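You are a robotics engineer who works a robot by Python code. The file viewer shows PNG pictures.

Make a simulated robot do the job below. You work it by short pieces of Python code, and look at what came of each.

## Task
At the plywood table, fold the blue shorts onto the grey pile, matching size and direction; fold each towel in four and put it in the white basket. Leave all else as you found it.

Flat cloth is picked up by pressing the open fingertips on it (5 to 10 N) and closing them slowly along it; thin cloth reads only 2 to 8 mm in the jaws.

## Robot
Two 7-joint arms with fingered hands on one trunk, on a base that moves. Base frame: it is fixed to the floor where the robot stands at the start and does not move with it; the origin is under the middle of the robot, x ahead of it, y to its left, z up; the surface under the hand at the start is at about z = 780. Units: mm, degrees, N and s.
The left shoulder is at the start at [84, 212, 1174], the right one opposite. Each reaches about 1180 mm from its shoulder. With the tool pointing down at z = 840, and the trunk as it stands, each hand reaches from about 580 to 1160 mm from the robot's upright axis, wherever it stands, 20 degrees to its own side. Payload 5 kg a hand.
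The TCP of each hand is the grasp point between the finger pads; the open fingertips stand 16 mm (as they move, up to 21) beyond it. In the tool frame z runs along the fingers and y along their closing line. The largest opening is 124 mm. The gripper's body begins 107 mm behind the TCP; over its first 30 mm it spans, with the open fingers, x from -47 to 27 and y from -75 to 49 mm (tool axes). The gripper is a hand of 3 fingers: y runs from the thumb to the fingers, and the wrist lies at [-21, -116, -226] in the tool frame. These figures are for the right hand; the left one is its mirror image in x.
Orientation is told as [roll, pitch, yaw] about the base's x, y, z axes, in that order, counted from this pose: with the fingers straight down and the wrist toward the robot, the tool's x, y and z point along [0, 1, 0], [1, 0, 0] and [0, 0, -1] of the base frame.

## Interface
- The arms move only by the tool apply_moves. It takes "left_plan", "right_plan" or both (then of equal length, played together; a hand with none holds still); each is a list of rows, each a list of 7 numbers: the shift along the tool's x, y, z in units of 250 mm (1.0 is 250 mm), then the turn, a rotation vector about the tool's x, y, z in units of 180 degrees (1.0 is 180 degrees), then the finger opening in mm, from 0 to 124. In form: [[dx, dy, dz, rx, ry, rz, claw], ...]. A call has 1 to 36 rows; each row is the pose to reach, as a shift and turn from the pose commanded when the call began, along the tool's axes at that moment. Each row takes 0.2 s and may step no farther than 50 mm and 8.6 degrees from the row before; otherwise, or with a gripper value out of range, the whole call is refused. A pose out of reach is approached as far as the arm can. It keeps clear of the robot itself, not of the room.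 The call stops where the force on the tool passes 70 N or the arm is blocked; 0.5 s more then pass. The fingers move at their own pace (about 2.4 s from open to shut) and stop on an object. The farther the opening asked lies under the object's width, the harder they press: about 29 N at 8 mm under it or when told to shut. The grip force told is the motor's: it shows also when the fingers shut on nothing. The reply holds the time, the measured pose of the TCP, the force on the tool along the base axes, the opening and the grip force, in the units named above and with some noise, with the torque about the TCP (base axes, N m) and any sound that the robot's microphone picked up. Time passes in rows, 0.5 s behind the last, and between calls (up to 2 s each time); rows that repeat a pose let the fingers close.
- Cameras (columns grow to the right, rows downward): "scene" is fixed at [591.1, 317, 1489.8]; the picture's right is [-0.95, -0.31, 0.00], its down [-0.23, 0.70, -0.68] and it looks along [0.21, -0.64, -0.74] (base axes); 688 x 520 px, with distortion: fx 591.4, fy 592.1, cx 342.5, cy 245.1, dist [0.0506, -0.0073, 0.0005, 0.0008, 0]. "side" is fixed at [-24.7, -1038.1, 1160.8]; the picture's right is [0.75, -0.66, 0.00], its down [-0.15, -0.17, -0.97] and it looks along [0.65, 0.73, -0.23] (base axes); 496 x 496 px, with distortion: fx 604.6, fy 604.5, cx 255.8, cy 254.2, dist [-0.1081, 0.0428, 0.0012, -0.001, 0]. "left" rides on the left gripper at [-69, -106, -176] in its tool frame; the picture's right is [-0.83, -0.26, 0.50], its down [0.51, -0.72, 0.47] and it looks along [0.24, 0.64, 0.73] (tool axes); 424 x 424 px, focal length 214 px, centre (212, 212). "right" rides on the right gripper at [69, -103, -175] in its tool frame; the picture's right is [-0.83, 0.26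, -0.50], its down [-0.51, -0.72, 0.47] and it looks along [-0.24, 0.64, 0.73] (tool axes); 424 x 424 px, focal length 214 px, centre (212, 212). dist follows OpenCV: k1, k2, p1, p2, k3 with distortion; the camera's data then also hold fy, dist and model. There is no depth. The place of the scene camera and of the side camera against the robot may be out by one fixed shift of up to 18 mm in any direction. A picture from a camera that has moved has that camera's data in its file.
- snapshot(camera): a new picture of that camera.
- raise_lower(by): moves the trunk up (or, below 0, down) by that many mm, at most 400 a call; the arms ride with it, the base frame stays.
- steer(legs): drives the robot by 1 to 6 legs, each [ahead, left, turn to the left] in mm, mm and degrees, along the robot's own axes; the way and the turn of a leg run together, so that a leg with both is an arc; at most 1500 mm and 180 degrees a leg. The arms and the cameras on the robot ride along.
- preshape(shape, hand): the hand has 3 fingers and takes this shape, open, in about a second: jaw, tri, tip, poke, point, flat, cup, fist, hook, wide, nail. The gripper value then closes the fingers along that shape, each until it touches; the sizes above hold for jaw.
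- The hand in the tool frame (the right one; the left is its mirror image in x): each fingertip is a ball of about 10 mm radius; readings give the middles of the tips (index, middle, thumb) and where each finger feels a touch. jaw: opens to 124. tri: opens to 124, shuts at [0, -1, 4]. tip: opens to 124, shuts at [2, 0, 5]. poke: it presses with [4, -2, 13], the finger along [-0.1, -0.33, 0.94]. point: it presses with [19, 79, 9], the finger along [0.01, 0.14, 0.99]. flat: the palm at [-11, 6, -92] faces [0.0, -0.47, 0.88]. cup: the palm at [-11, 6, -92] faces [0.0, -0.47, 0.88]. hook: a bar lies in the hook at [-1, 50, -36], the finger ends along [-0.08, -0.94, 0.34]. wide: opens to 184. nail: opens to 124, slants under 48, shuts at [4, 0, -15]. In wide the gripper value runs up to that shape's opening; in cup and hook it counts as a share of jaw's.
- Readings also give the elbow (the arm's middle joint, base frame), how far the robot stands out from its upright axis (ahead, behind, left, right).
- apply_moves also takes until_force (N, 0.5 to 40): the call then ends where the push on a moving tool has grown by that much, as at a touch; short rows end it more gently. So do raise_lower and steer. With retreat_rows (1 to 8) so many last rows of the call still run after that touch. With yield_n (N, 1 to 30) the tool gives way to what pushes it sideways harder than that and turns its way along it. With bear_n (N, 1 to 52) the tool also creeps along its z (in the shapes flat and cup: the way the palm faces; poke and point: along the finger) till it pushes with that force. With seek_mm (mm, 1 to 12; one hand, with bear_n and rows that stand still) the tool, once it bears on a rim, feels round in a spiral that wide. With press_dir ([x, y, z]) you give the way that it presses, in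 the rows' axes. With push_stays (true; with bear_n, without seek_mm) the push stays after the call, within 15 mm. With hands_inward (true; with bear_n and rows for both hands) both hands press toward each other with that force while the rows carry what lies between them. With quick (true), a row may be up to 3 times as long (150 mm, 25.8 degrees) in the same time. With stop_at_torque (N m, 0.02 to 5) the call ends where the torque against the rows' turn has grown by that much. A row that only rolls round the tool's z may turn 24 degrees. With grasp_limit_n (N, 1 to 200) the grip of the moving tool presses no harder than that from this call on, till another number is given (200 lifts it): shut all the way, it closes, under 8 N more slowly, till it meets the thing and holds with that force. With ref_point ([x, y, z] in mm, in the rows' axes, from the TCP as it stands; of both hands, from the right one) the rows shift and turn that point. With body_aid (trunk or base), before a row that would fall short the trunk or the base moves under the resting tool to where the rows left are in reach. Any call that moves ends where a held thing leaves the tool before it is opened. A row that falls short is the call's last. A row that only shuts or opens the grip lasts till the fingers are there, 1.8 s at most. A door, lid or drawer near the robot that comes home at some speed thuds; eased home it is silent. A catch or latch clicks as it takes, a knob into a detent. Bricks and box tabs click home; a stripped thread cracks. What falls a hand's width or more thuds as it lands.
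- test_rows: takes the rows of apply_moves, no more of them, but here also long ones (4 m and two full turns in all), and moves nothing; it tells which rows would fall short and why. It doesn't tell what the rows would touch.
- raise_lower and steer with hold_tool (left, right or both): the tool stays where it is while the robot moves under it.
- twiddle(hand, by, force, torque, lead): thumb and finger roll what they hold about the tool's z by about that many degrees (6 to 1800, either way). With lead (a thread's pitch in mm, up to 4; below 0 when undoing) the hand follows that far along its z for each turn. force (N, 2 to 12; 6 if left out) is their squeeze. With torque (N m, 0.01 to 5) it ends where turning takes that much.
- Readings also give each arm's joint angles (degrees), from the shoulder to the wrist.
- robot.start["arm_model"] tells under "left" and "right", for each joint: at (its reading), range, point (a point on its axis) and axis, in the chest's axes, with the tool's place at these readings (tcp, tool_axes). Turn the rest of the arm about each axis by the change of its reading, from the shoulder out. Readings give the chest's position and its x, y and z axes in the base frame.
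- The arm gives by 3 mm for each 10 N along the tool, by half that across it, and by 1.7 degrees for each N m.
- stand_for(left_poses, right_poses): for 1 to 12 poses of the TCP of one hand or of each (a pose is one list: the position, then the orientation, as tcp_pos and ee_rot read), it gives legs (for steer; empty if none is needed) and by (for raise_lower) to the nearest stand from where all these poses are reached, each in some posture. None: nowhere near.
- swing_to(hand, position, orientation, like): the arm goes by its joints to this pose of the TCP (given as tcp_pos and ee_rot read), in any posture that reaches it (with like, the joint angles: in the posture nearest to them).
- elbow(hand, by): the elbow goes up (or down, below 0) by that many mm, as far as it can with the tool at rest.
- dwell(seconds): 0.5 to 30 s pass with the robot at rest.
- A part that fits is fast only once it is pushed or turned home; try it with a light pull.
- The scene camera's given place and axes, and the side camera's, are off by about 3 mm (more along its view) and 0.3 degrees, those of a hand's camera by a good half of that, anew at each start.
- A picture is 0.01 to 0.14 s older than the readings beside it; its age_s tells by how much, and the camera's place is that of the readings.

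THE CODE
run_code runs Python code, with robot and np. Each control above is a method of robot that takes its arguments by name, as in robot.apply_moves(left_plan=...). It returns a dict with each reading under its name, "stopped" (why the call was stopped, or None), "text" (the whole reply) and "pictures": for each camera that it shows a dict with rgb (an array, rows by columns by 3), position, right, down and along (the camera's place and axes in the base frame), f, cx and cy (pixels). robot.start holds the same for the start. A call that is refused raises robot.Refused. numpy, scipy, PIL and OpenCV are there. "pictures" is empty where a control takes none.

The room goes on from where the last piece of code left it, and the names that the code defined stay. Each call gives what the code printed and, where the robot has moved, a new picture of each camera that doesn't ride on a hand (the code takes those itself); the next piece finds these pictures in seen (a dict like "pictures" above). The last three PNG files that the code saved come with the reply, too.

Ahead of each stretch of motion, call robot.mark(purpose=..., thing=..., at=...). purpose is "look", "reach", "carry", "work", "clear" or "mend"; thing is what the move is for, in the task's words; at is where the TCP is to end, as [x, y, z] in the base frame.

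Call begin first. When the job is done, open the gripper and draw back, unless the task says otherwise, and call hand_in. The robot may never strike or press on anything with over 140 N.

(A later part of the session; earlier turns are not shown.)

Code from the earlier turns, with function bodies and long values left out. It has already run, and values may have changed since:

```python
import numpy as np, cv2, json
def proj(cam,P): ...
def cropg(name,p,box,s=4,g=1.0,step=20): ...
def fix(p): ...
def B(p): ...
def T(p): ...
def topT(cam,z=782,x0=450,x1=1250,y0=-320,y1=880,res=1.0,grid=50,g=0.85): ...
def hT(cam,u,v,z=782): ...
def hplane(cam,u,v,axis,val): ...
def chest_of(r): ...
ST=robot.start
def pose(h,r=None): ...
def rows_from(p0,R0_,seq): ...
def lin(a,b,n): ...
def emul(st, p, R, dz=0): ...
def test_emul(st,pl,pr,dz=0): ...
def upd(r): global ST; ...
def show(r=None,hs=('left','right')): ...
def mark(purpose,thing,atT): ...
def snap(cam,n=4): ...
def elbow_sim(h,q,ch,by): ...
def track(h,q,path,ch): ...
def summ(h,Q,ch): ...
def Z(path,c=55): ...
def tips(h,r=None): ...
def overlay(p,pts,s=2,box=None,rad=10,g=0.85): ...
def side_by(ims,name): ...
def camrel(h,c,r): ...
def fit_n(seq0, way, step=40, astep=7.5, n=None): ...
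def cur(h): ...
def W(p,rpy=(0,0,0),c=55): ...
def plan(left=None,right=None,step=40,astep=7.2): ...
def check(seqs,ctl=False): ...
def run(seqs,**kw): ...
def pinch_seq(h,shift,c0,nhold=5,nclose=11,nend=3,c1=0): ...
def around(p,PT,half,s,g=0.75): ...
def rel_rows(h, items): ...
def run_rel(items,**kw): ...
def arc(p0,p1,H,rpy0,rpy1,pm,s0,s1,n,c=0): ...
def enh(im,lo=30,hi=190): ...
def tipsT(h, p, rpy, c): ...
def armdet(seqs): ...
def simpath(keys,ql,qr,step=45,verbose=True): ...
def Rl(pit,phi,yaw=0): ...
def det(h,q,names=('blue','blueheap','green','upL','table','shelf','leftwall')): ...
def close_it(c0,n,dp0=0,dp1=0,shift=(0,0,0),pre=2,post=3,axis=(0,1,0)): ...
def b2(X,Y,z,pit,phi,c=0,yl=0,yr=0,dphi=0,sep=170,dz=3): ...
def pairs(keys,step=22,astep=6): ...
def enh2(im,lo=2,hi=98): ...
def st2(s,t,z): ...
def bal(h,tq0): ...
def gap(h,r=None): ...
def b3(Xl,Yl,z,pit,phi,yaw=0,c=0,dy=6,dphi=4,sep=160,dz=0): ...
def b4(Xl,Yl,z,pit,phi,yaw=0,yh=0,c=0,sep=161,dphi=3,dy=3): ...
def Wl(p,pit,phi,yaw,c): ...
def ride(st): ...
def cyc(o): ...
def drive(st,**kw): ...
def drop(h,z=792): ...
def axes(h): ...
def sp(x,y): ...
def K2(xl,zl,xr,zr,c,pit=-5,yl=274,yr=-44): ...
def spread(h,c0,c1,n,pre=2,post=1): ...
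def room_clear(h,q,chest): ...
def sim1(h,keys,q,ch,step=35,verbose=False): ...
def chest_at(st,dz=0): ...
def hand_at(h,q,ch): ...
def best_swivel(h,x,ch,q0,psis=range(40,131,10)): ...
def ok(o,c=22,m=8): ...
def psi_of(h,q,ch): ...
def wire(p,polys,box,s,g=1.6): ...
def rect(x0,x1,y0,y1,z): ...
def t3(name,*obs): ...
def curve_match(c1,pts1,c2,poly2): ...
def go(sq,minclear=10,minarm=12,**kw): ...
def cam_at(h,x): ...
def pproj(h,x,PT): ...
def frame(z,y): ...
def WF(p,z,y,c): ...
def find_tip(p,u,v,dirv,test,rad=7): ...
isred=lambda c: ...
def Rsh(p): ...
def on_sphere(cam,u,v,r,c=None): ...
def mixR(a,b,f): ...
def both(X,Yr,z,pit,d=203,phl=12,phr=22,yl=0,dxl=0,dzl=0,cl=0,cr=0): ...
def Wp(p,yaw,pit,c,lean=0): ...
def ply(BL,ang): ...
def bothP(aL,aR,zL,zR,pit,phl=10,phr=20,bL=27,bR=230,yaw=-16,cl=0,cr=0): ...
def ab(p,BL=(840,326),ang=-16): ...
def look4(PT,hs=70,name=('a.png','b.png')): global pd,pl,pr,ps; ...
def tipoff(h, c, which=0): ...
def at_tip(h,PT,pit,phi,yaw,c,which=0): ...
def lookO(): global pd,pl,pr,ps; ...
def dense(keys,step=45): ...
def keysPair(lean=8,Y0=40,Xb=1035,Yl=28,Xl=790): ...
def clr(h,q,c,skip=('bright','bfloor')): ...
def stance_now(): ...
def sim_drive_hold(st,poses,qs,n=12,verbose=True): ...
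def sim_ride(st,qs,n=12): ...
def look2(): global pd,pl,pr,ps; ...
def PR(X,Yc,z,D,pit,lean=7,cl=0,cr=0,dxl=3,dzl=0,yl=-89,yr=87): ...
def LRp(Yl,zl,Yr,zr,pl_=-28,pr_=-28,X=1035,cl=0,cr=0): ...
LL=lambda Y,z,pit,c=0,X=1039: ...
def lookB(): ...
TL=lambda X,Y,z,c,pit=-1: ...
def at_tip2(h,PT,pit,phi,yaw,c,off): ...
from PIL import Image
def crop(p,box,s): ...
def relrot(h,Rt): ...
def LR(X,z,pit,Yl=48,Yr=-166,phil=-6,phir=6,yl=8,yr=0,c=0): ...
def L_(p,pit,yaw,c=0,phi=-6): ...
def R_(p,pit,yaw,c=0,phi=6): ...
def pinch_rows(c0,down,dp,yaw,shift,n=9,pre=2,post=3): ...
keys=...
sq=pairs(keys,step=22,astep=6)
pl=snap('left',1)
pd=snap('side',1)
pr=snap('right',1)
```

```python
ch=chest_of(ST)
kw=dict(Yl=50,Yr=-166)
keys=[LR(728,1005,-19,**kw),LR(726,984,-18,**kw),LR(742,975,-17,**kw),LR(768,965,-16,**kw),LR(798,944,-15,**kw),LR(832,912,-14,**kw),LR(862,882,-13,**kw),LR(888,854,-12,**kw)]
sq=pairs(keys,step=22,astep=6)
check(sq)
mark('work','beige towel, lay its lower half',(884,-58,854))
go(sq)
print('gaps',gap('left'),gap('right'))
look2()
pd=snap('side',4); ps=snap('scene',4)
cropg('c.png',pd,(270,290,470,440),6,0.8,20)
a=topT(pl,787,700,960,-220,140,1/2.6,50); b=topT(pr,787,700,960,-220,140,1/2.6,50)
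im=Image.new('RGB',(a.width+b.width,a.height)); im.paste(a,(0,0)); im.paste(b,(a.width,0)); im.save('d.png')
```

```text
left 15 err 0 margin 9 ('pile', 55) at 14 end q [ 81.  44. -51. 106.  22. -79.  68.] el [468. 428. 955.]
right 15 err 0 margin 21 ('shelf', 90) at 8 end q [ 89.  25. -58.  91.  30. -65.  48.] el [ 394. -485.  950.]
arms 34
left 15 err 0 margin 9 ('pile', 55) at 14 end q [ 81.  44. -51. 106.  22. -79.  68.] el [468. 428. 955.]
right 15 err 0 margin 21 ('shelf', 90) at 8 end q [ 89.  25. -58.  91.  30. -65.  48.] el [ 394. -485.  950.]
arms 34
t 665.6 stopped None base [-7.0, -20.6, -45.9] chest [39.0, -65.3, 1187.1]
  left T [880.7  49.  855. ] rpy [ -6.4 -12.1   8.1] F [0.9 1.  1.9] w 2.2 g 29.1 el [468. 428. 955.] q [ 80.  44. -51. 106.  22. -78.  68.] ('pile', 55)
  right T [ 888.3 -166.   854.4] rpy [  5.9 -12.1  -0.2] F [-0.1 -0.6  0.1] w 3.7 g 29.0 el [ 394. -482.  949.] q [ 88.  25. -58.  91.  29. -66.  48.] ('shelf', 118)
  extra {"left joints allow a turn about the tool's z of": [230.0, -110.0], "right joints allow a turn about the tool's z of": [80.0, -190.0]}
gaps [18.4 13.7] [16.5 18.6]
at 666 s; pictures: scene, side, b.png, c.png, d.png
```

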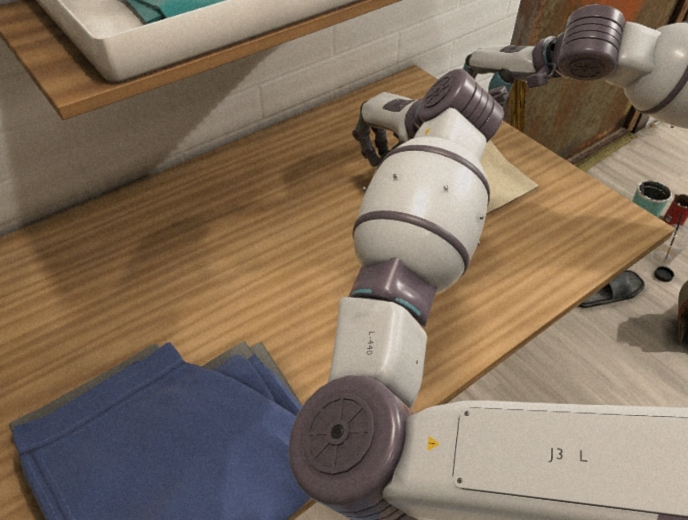

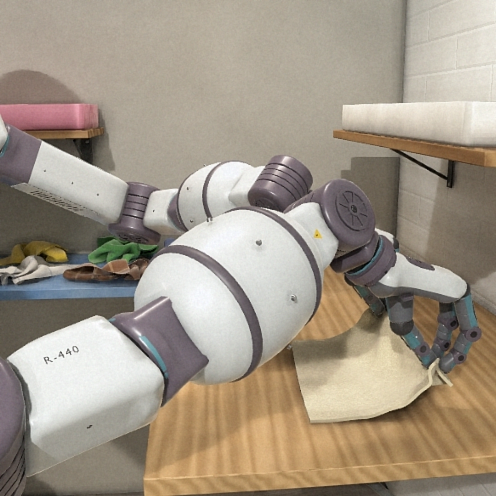

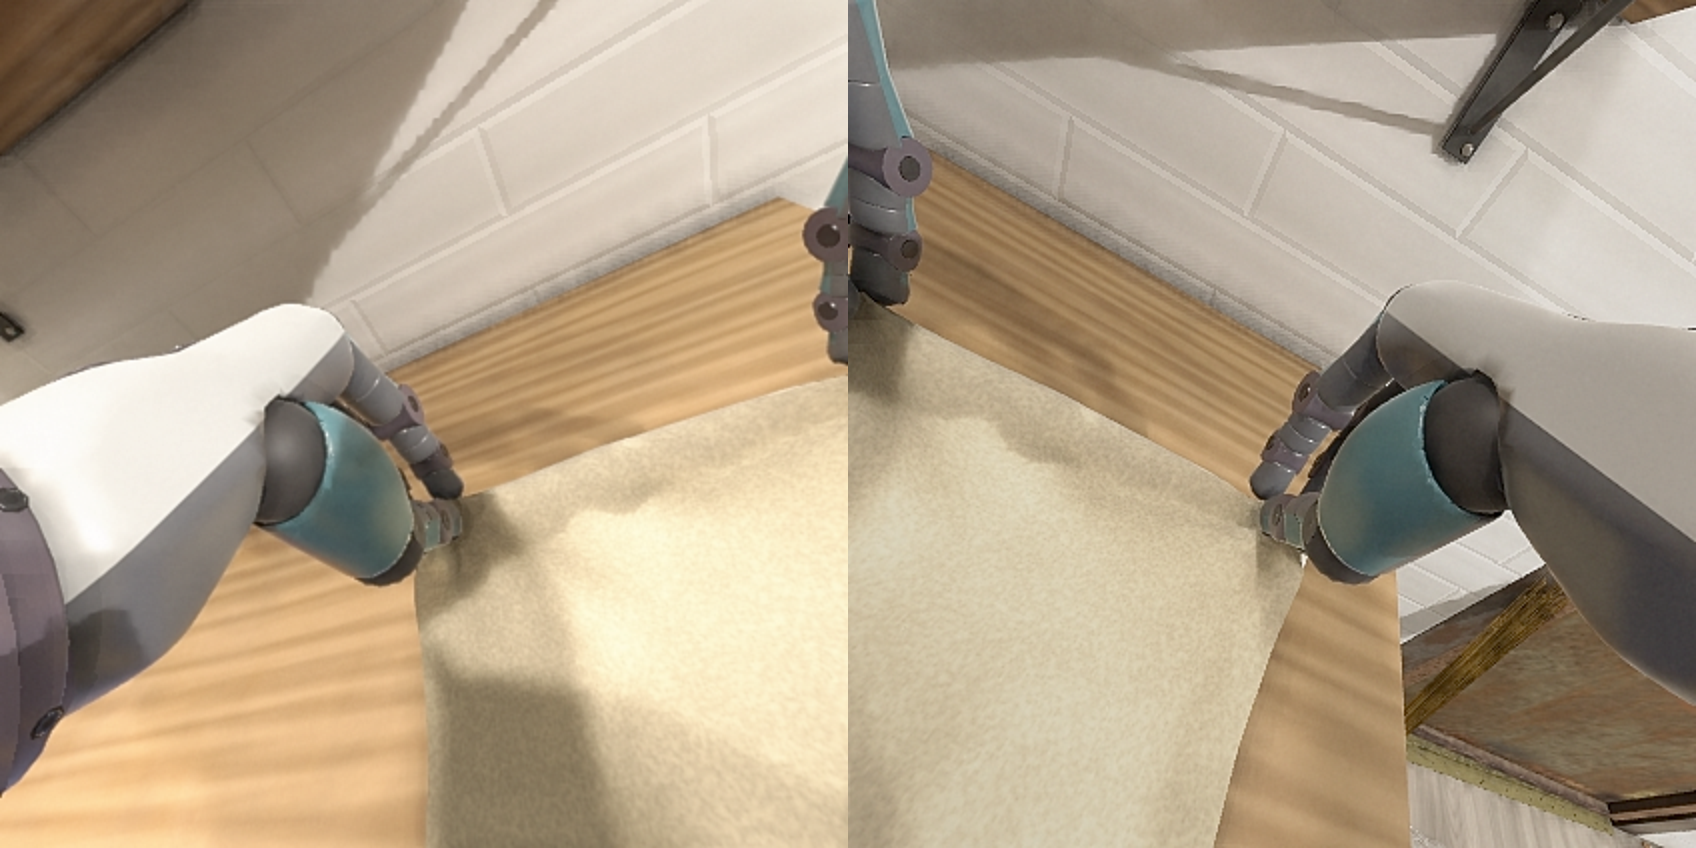

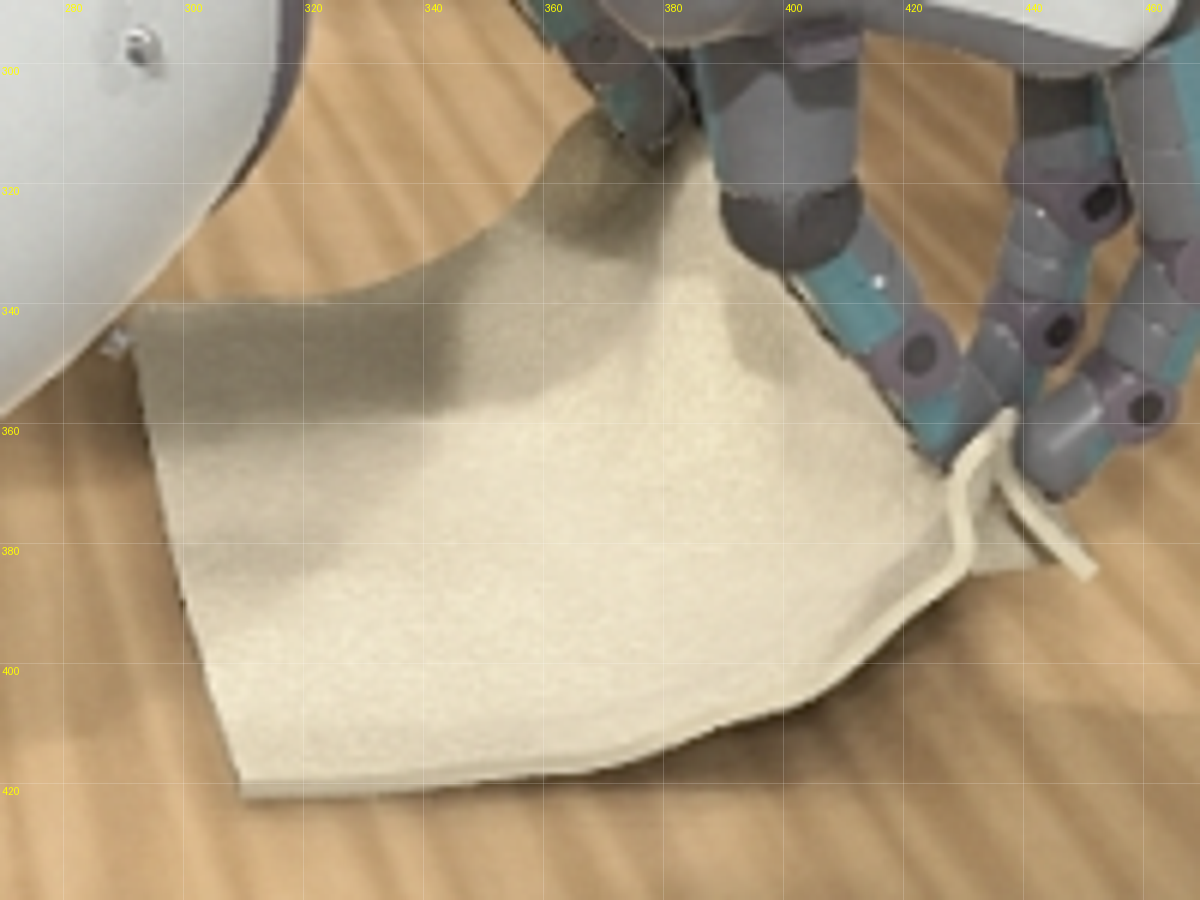

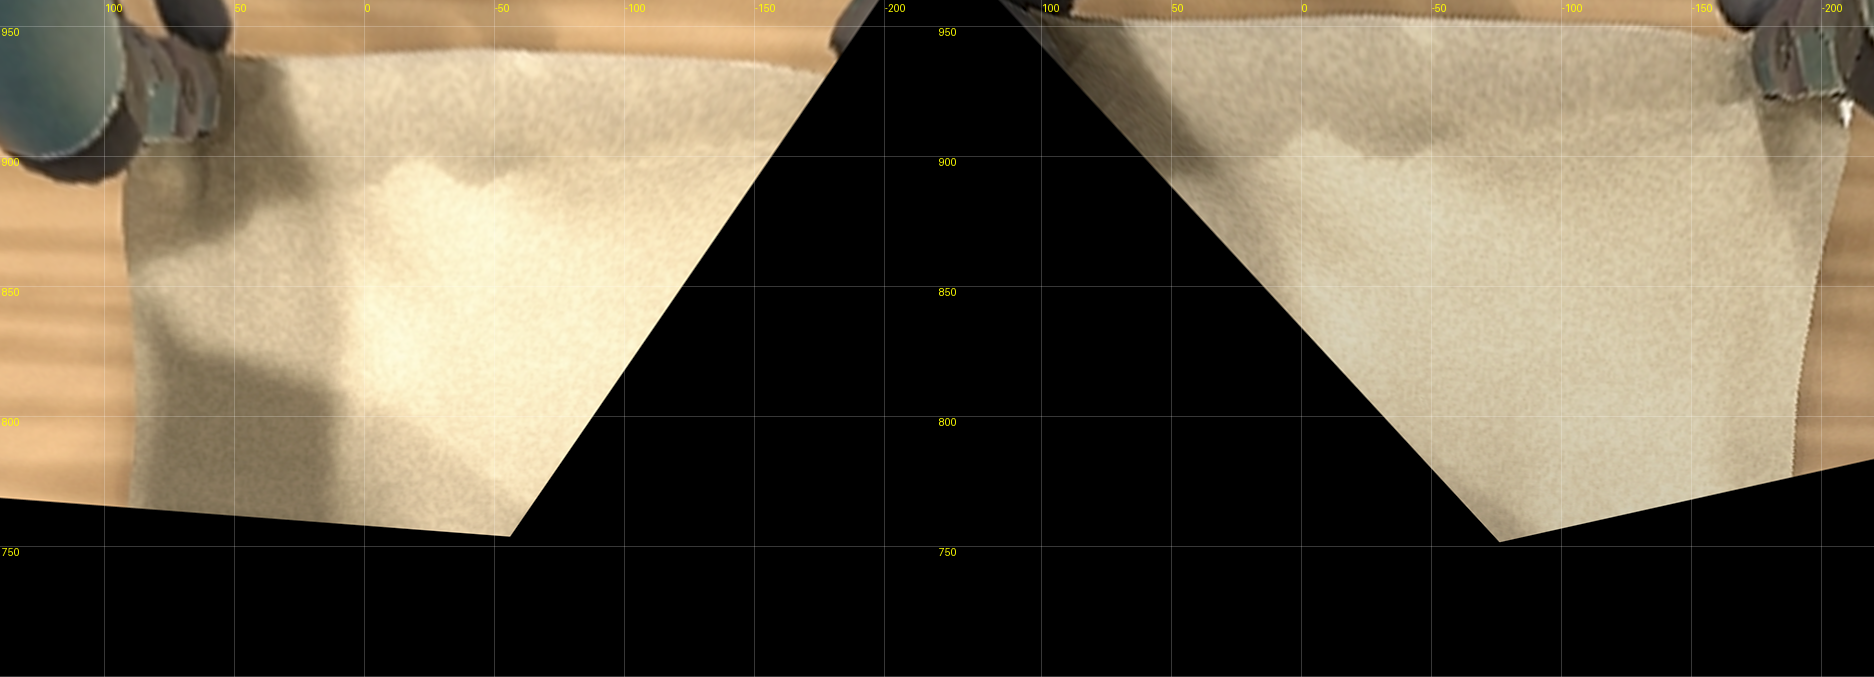

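```python
print(hT(pd,309.5,420.5,787).round(),hT(pd,292,340.5,787).round(),hT(ps,538,185,786).round())
pts=[(309.5,421),(340,420),(368,417),(402,407),(420,391),(430,383),(429,370),(436,360),(437,368),(452,385)]
P=np.array([hplane(pd,u,v,1,-189) for u,v in pts]); print(P.round()); print(np.cumsum(np.linalg.norm(np.diff(P,axis=0),axis=1)).round())
pts=[(292,340),(320,339),(340,334),(355,324),(362,312),(370,305)]
P=np.array([hplane(pd,u,v,1,y) for (u,v),y in zip(pts,[90,89,88,84,78,72])]); print(P.round()); print(np.cumsum(np.linalg.norm(np.diff(P,axis=0),axis=1)).round())
for h in ('left','right'):
    for t in tips(h): print(h,T(t).round(),np.round(proj(pd,t),1))
```

```text
[ 721. -190.  787.] [746.  86. 787.] [ 728. -177.  786.]
[[ 721. -189.  786.]
 [ 761. -189.  784.]
 [ 799. -189.  786.]
 [ 844. -189.  797.]
 [ 867. -189.  819.]
 [ 880. -189.  829.]
 [ 877. -189.  848.]
 [ 886. -189.  861.]
 [ 888. -189.  850.]
 [ 911. -189.  824.]]
[ 40.  78. 124. 156. 173. 191. 207. 219. 253.]
[[747.  90. 786.]
 [796.  89. 786.]
 [831.  88. 794.]
 [856.  84. 813.]
 [865.  78. 837.]
 [877.  72. 851.]]
[ 49.  85. 117. 143. 162.]
left [895.  39. 854.] [386.4 308.9]
left [887.  64. 851.] [376.9 305.8]
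left [875.  45. 854.] [373.7 308.5]
right [ 898. -154.  854.] [434.2 354.3]
right [ 901. -182.  851.] [444.2 364.2]
right [ 881. -165.  853.] [425.6 358.8]
at 666 s; pictures: none, as the robot has not moved
```

```python
keys=[(L_((884,51,830),-12,7),R_((886,-166,834),-12,-1)),
      (L_((870,53,824),-11,6),R_((862,-166,829),-11,-2)),
      (L_((850,55,823),-9,5),R_((832,-165,828),-9,-3)),
      (L_((832,56,821),-7,4),R_((802,-165,824),-7,-4)),
      (L_((820,57,818),-5,4),R_((783,-165,819),-5,-4))]
sq=pairs(keys,step=18,astep=6)
check(sq)
mark('work','beige towel, fold in half',(801,-54,818))
go(sq)
print('gaps',gap('left'),gap('right'))
look2()
pd=snap('side',4); ps=snap('scene',4)
cropg('c.png',pd,(270,290,470,440),6,0.8,20)
```

```text
left 10 err 0 margin 33 ('pile', 51) at 1 end q [ 77.  48. -51. 111.  29. -79.  66.] el [442. 456. 953.]
right 10 err 0 margin 38 ('table', 100) at 9 end q [ 83.  29. -58. 105.  29. -77.  56.] el [ 350. -513.  922.]
arms 37
left 10 err 0 margin 33 ('pile', 51) at 1 end q [ 77.  48. -51. 111.  29. -79.  66.] el [442. 456. 953.]
right 10 err 0 margin 38 ('table', 100) at 9 end q [ 83.  29. -58. 105.  29. -77.  56.] el [ 350. -513.  922.]
arms 37
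t 668.1 stopped None base [-7.0, -20.6, -45.9] chest [39.0, -65.4, 1186.4]
  left T [820.1  56.9 818.1] rpy [-6.1 -5.2  4.1] F [0.8 0.7 1.9] w 2.2 g 28.9 el [442. 457. 952.] q [ 77.  48. -51. 111.  28. -78.  67.] ('blueheap', 57)
  right T [ 783.1 -164.9  819.6] rpy [ 5.8 -5.  -3.8] F [ 0.1 -0.2  0.1] w 3.7 g 29.1 el [ 351. -512.  921.] q [ 83.  29. -58. 105.  29. -77.  55.] ('table', 101)
  extra {"left joints allow a turn about the tool's z of": [230.0, -100.0], "right joints allow a turn about the tool's z of": [120.0, -220.0]}
gaps [18.4 13.7] [15.9 18. ]
at 668 s; pictures: scene, side, b.png, c.png
```

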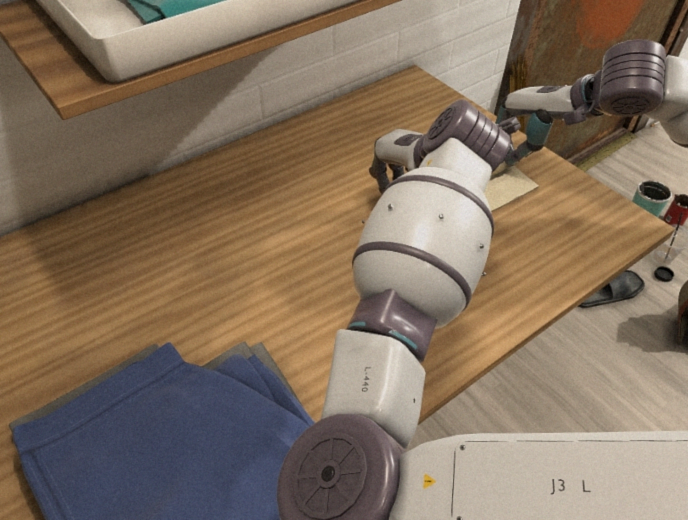

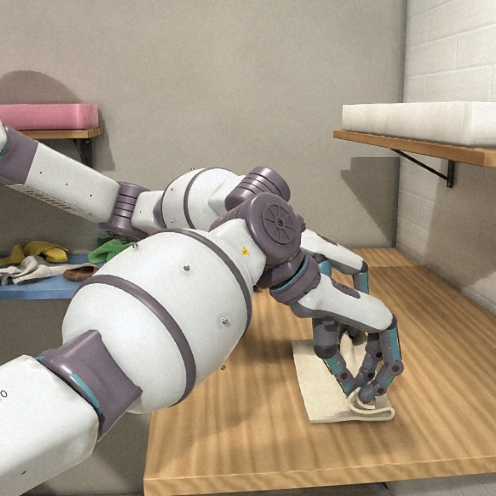

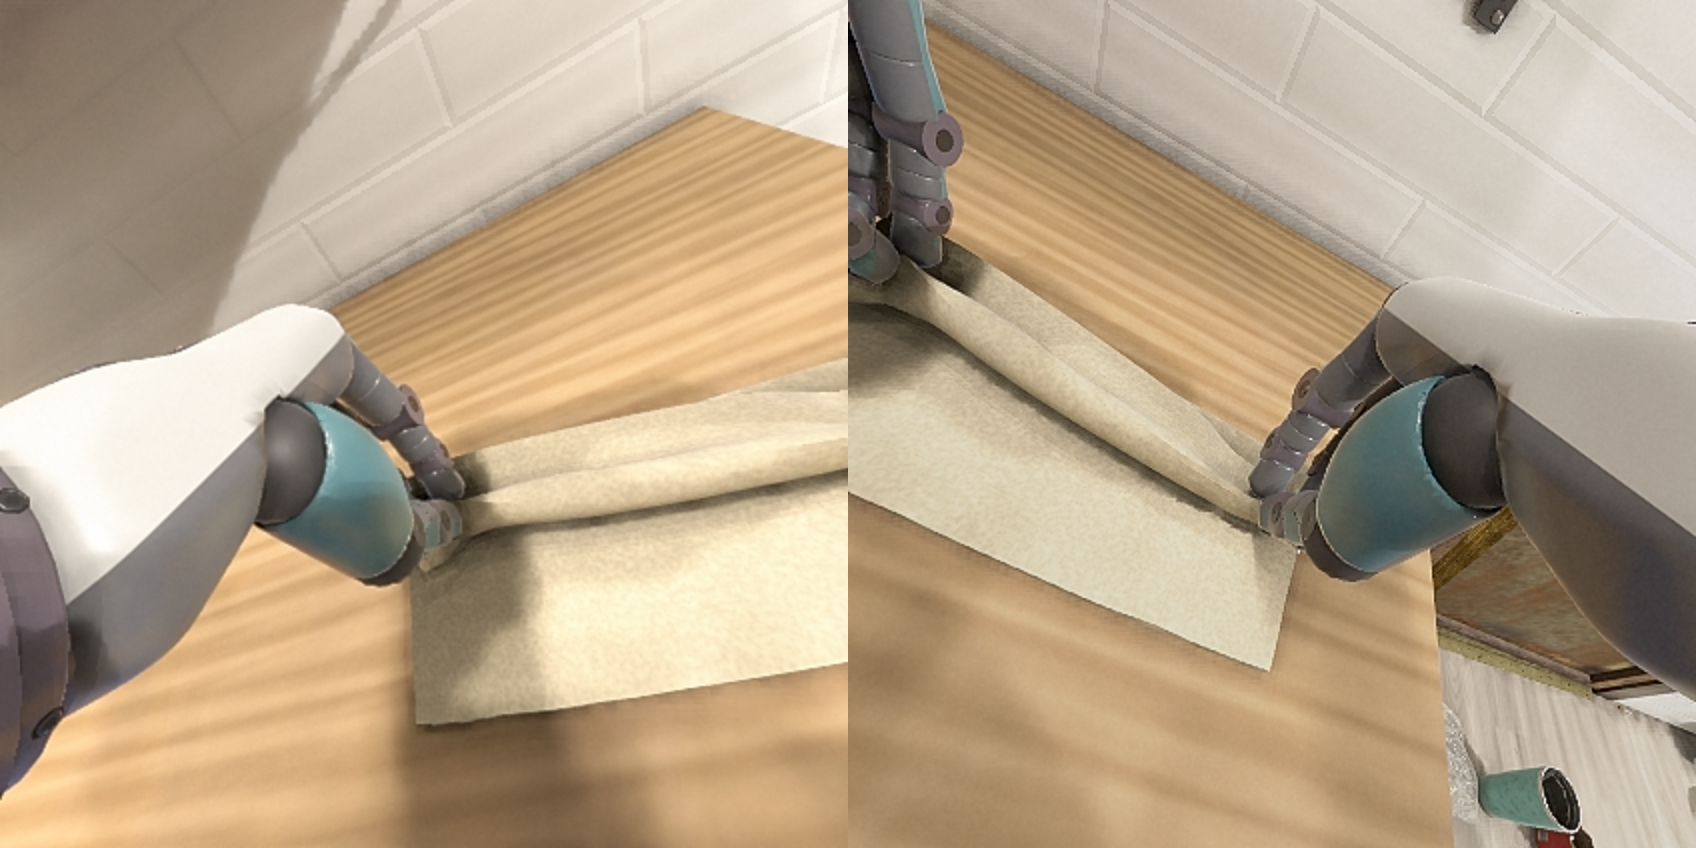

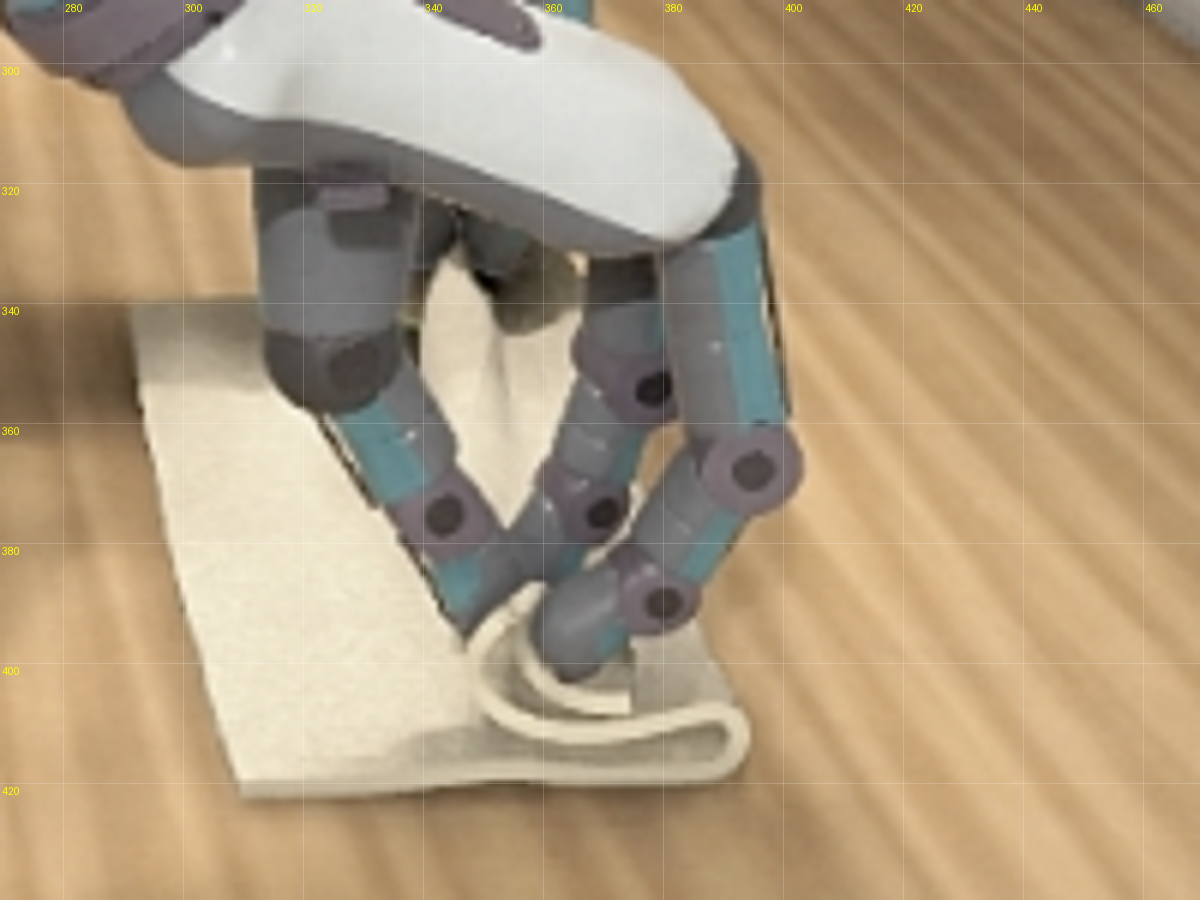

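```python
keys=[(L_((820,57,818),-5,4,12),R_((783,-165,819),-5,-4,12)),
      (L_((820,57,818.5),-5,4,24),R_((783,-165,819.5),-5,-4,24)),
      (L_((820,57,819),-5,4,32),R_((783,-165,820),-5,-4,32)),
      (L_((820,57,821),-5,4,36),R_((783,-165,822),-5,-4,36)),
      (L_((819,57,829),-5,4,38),R_((782,-165,830),-5,-4,38)),
      (L_((817,57,838),-5,4,38),R_((780,-165,839),-5,-4,38)),
      (L_((814,57,846),-5,4,38),R_((777,-165,847),-5,-4,38))]
sq=pairs(keys,step=18,astep=6)
mark('clear','beige towel, let the hem go',(796,-54,846))
go(sq)
look2()
pd=snap('side',4); ps=snap('scene',4)
cropg('c.png',pd,(270,290,470,440),6,0.8,20)
```

```text
left 7 err 0 margin 31 ('blueheap', 57) at 0 end q [ 78.  49. -50. 113.  31. -81.  66.] el [447. 459. 962.]
right 7 err 0 margin 35 ('table', 100) at 0 end q [ 84.  30. -57. 107.  30. -80.  56.] el [ 356. -516.  931.]
arms 52
t 670.9 stopped None base [-7.0, -20.6, -45.9] chest [39.1, -65.3, 1187.1]
  left T [813.4  56.6 845.8] rpy [-5.7 -4.8  4. ] F [0.7 1.1 1.9] w 37.4 g 0.1 el [448. 459. 965.] q [ 79.  49. -51. 113.  31. -81.  66.] ('blueheap', 68)
  right T [ 777.5 -166.3  846.8] rpy [ 6.2 -5.2 -3.8] F [ 0.  -0.2  0. ] w 37.4 g 0.1 el [ 355. -518.  933.] q [ 84.  30. -58. 107.  31. -79.  56.] ('table', 128)
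  extra {"left joints allow a turn about the tool's z of": [230.0, -100.0], "right joints allow a turn about the tool's z of": [110.0, -220.0]}
at 671 s; pictures: scene, side, b.png, c.png
```

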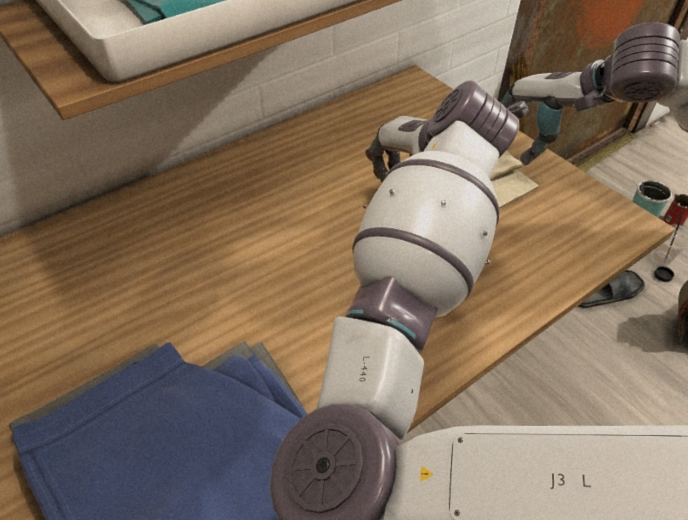

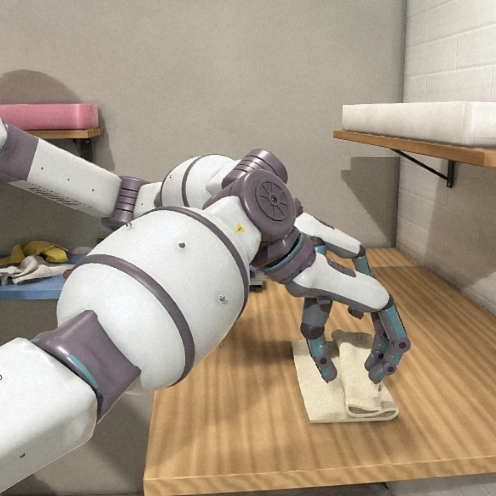

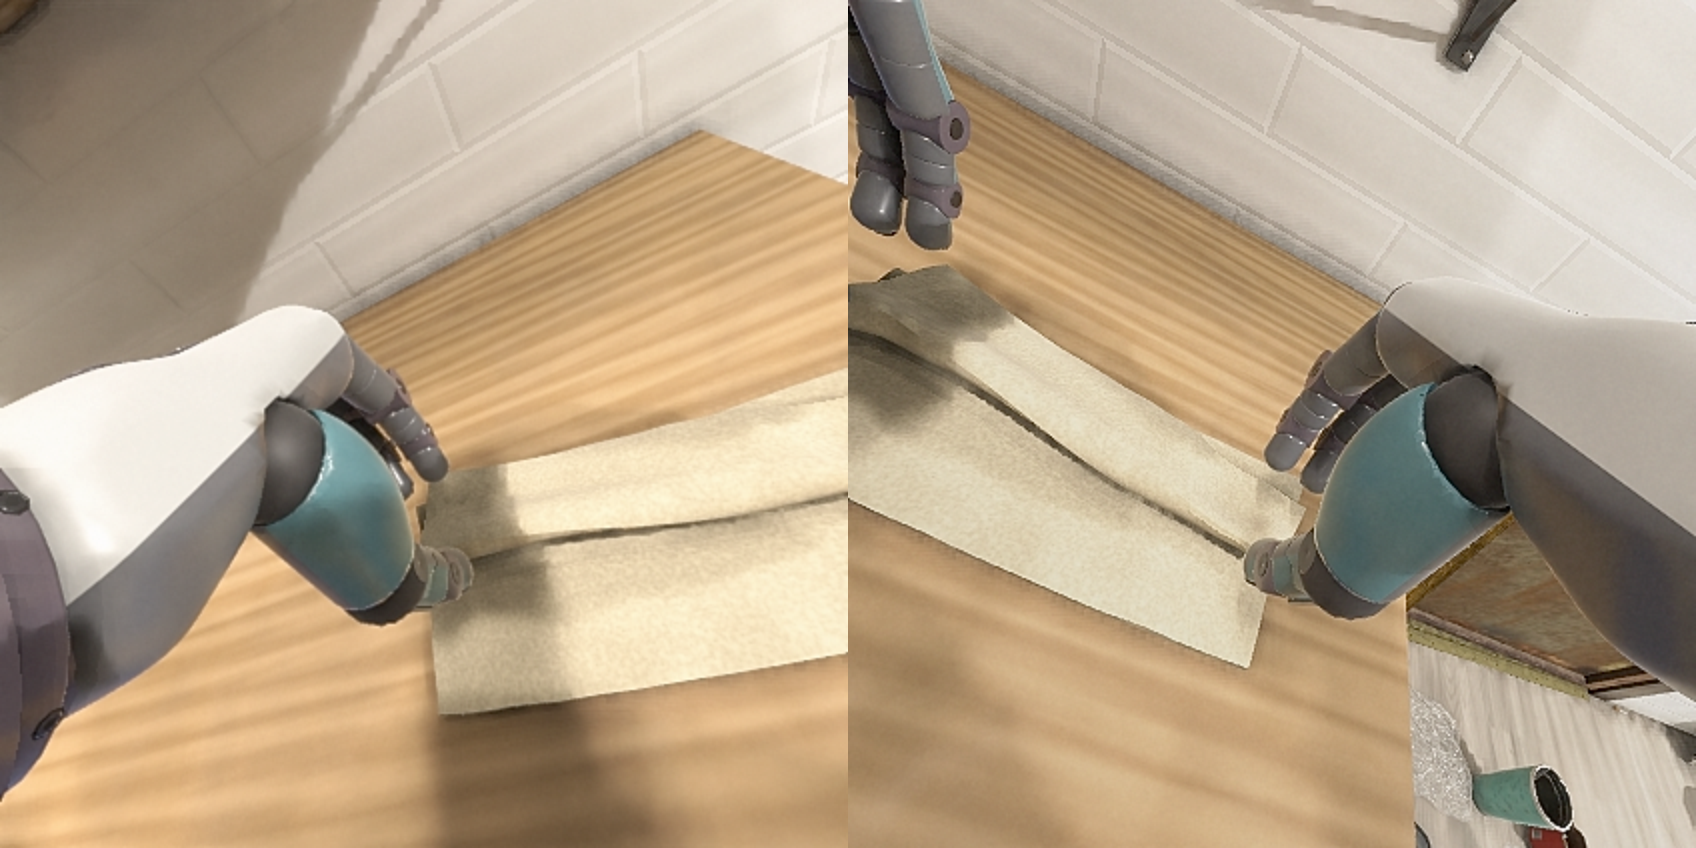

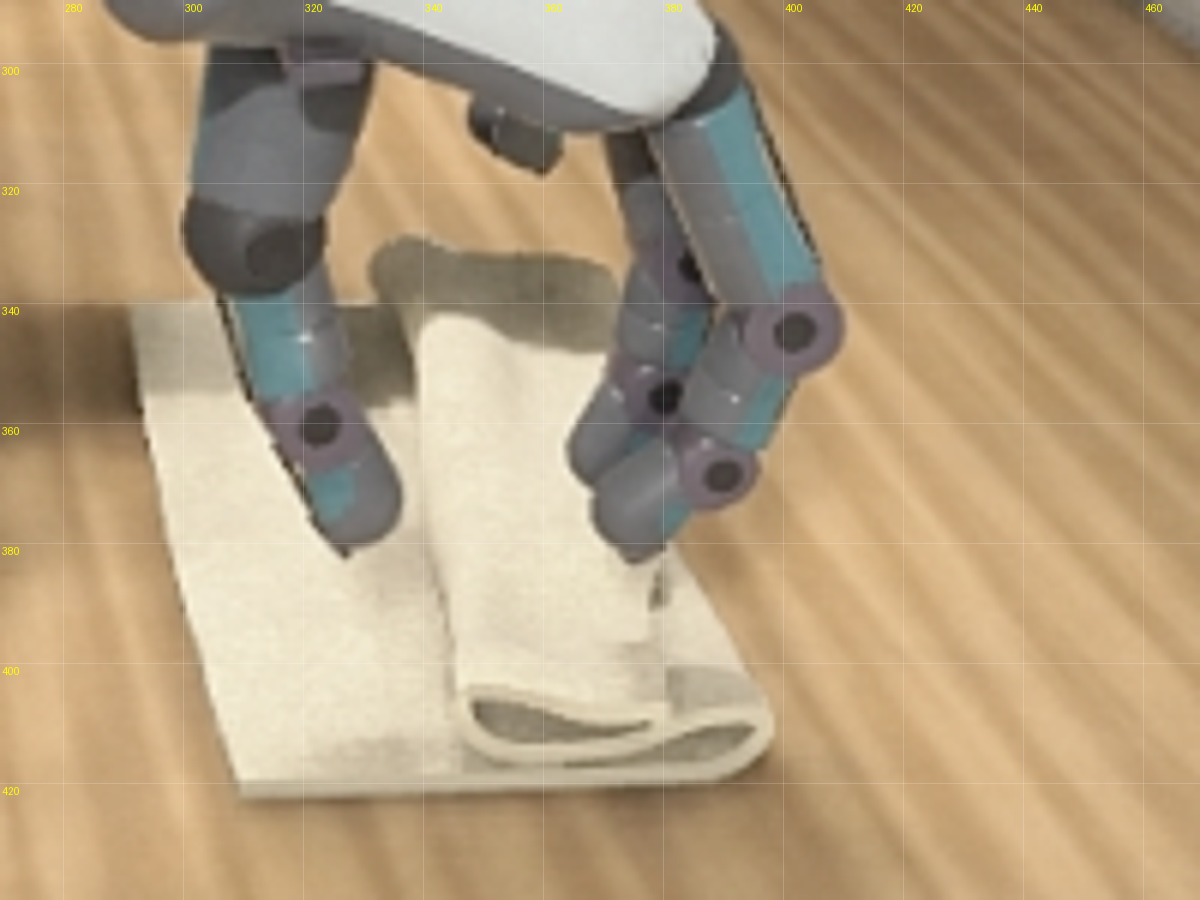

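```python
pl=snap('left',6); pr=snap('right',6); pd=snap('side',6)
a=topT(pl,802,700,920,-220,140,1/2.6,20); b=topT(pr,802,700,920,-220,140,1/2.6,20)
im=Image.new('RGB',(a.width+b.width,a.height)); im.paste(a,(0,0)); im.paste(b,(a.width,0)); im.save('d.png')
cropg('e.png',pr,(0,115,110,215),10,0.7,10)
cropg('c.png',pd,(320,320,410,430),10,1.0,10)
for u,v in [(398,411),(392,408),(380,410),(347,407),(352,404),(365,408)]: print(hplane(pd,u,v,1,-189).round())
for u,v in [(331,335),(338,329),(350,332),(368,333),(372,338)]: print(hplane(pd,u,v,1,72).round())
```

```text
[ 839. -189.  792.]
[ 830. -189.  797.]
[ 814. -189.  795.]
[ 770. -189.  802.]
[ 776. -189.  806.]
[ 794. -189.  799.]
[811.  72. 800.]
[823.  72. 810.]
[844.  72. 803.]
[876.  72. 800.]
[884.  72. 790.]
at 671 s; pictures: d.png, e.png, c.png
```

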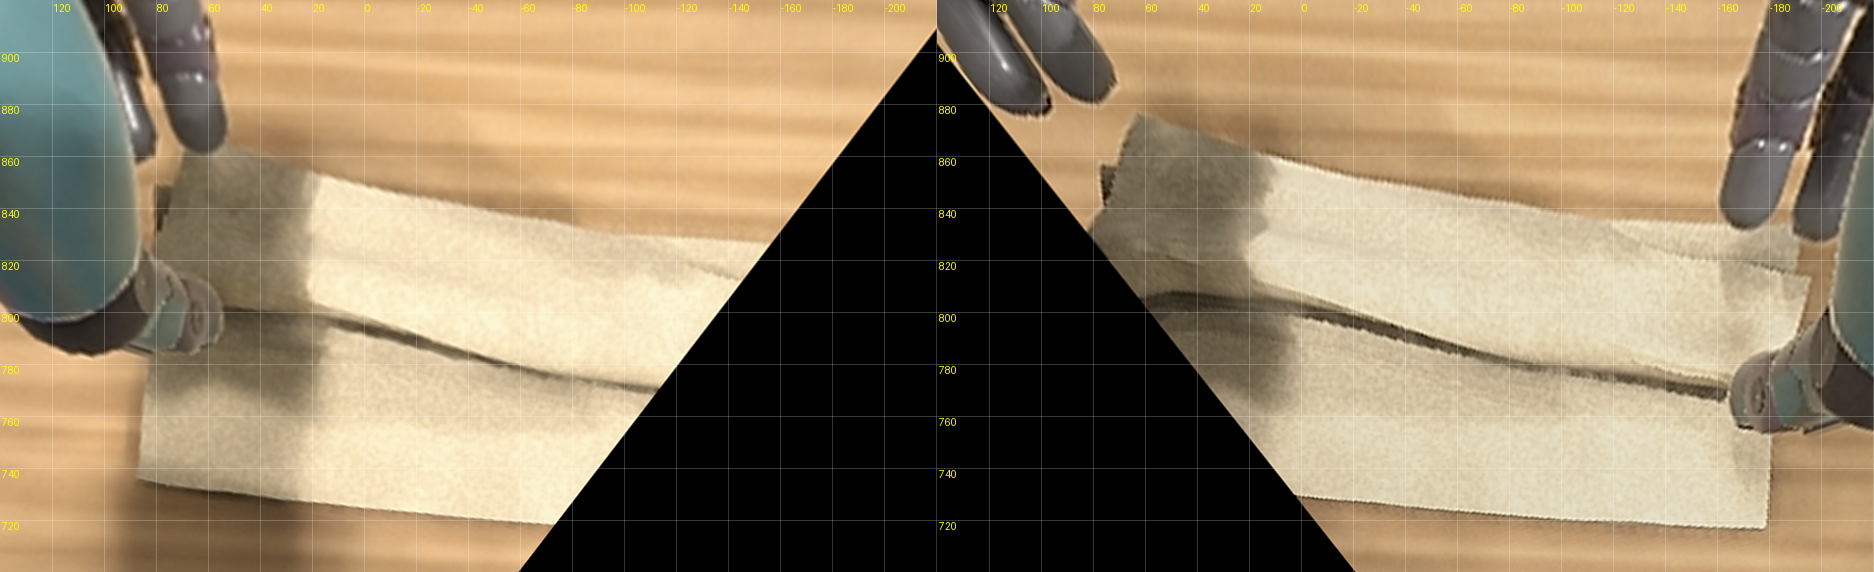

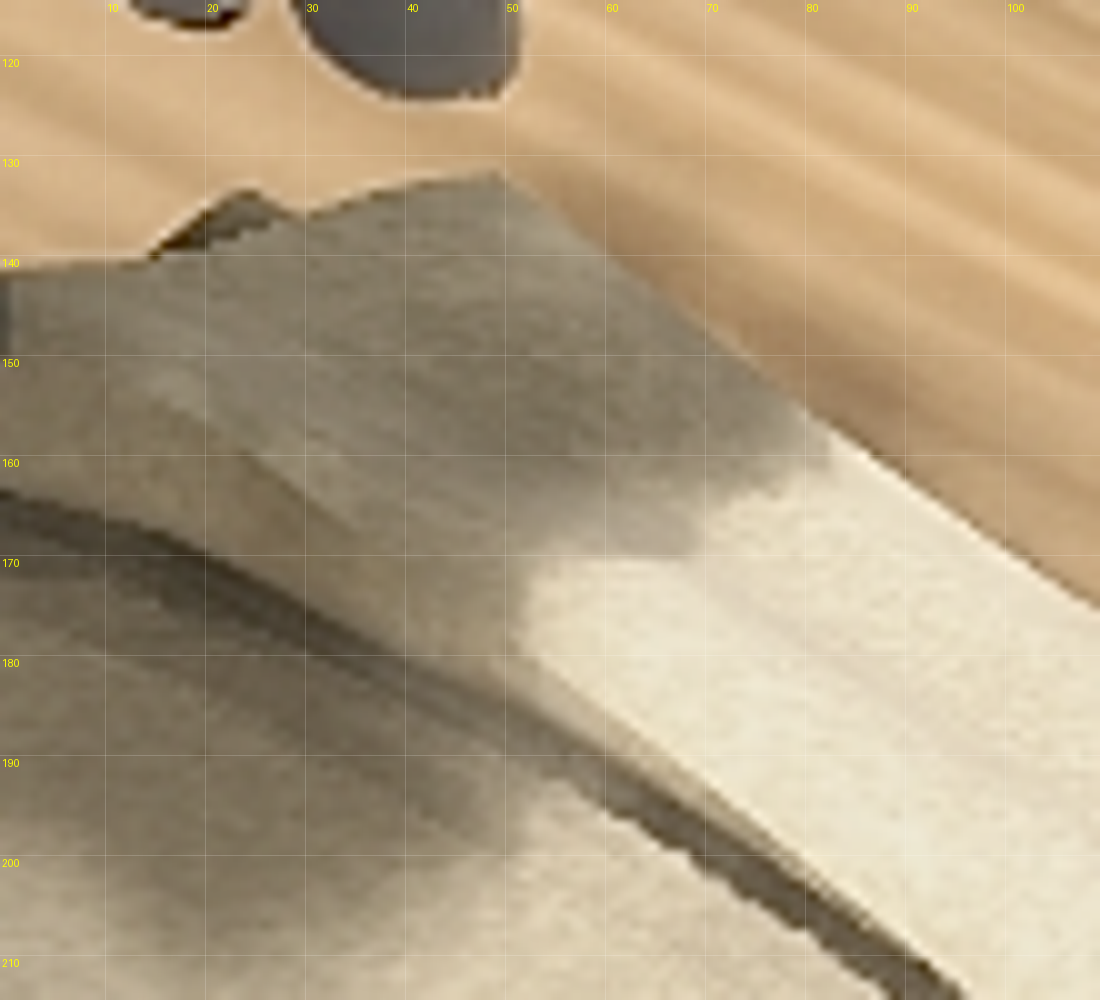

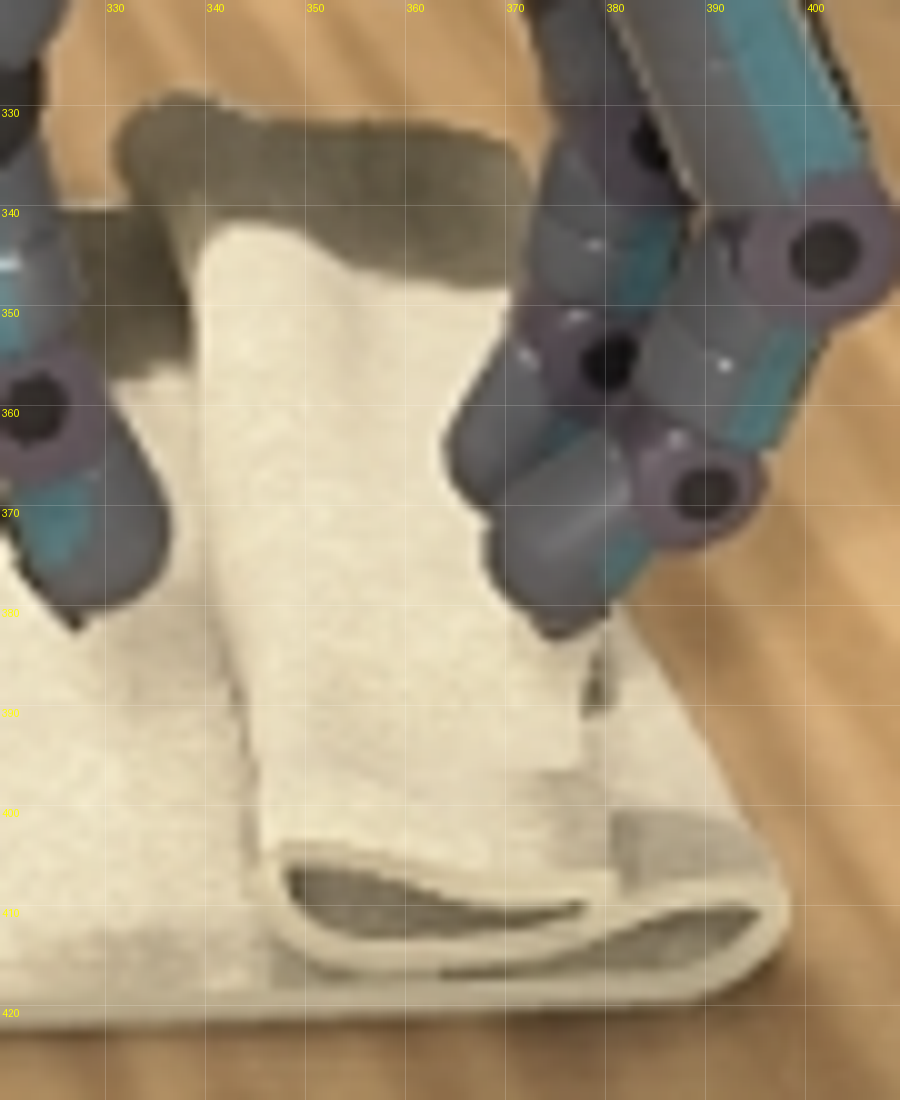

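```python
ch=chest_of(ST)
def LT(th,pit,yaw,c,phi=-2):
    p,R,_=Wl((0,0,0),pit,phi,yaw,c)
    off=R@np.array([0,-(10+0.5*c),2.5])
    return (B(np.array(th,float))-off,R,c)
def ltips(w):
    p,R,c=w; y=10+0.5*c
    return [T(p+R@np.array(v)).round() for v in ([-8.5,y,4.5],[16,y,4.5],[0,-y,2.5])]
Rup=R_((780,-175,875),-8,-4,38)
keys=[(LT((828,54,834),6,-8,37),Rup),(LT((833,54,818),11,-13,36),Rup),(LT((833,54,806.5),12,-14,36),Rup)]
for k in keys: print(ltips(k[0]))
sq=pairs(keys,step=20,astep=6)
check(sq)
```

```text
[array([883.,  38., 826.]), array([886.,  62., 825.]), array([828.,  54., 834.])]
[array([884.,  33., 806.]), array([890.,  57., 805.]), array([833.,  54., 818.])]
[array([884.,  33., 793.]), array([889.,  56., 792.]), array([833.,  54., 806.])]
left 6 err 0 margin 35 ('shelf', 50) at 4 end q [ 87.  42. -54.  91.  51. -79.  37.] el [497. 406. 980.]
right 6 err 0 margin 35 ('table', 138) at 0 end q [ 85.  31. -57. 109.  30. -79.  56.] el [ 354. -527.  942.]
arms 66
at 671 s; pictures: none, as the robot has not moved
```

```python
mark('reach','beige towel, folded-back hem',(860,47,803))
go(sq)
print([T(t).round() for t in tips('left')])
look2()
pd=snap('side',4); pr=snap('right',4)
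cropg('c.png',pd,(300,290,420,430),7,0.8,20)
cropg('d.png',pr,(0,90,140,230),7,0.7,10)
```

```text
left 6 err 0 margin 35 ('shelf', 50) at 4 end q [ 87.  42. -54.  91.  51. -79.  37.] el [497. 406. 980.]
right 6 err 0 margin 35 ('table', 138) at 0 end q [ 85.  31. -57. 109.  30. -79.  56.] el [ 354. -527.  942.]
arms 66
t 672.5 stopped None base [-6.9, -20.6, -45.9] chest [39.3, -65.1, 1187.2]
  left T [860.2  47.1 802.8] rpy [ -2.2  11.8 -14.2] F [-0.3  0.5  2.2] w 36.6 g 0.1 el [496. 404. 976.] q [ 86.  42. -53.  92.  51. -80.  36.] ('shelf', 53)
  right T [ 779.9 -174.1  875. ] rpy [ 6.  -7.6 -4.2] F [ 0.2 -0.7  0.2] w 37.4 g 0.1 el [ 355. -524.  941.] q [ 85.  31. -56. 109.  30. -80.  56.] ('shelf', 148)
  extra {"left joints allow a turn about the tool's z of": [130.0, -160.0], "right joints allow a turn about the tool's z of": [50.0, -220.0]}
[array([884.,  32., 793.]), array([889.,  56., 791.]), array([832.,  54., 806.])]
at 672 s; pictures: scene, side, b.png, c.png, d.png
```

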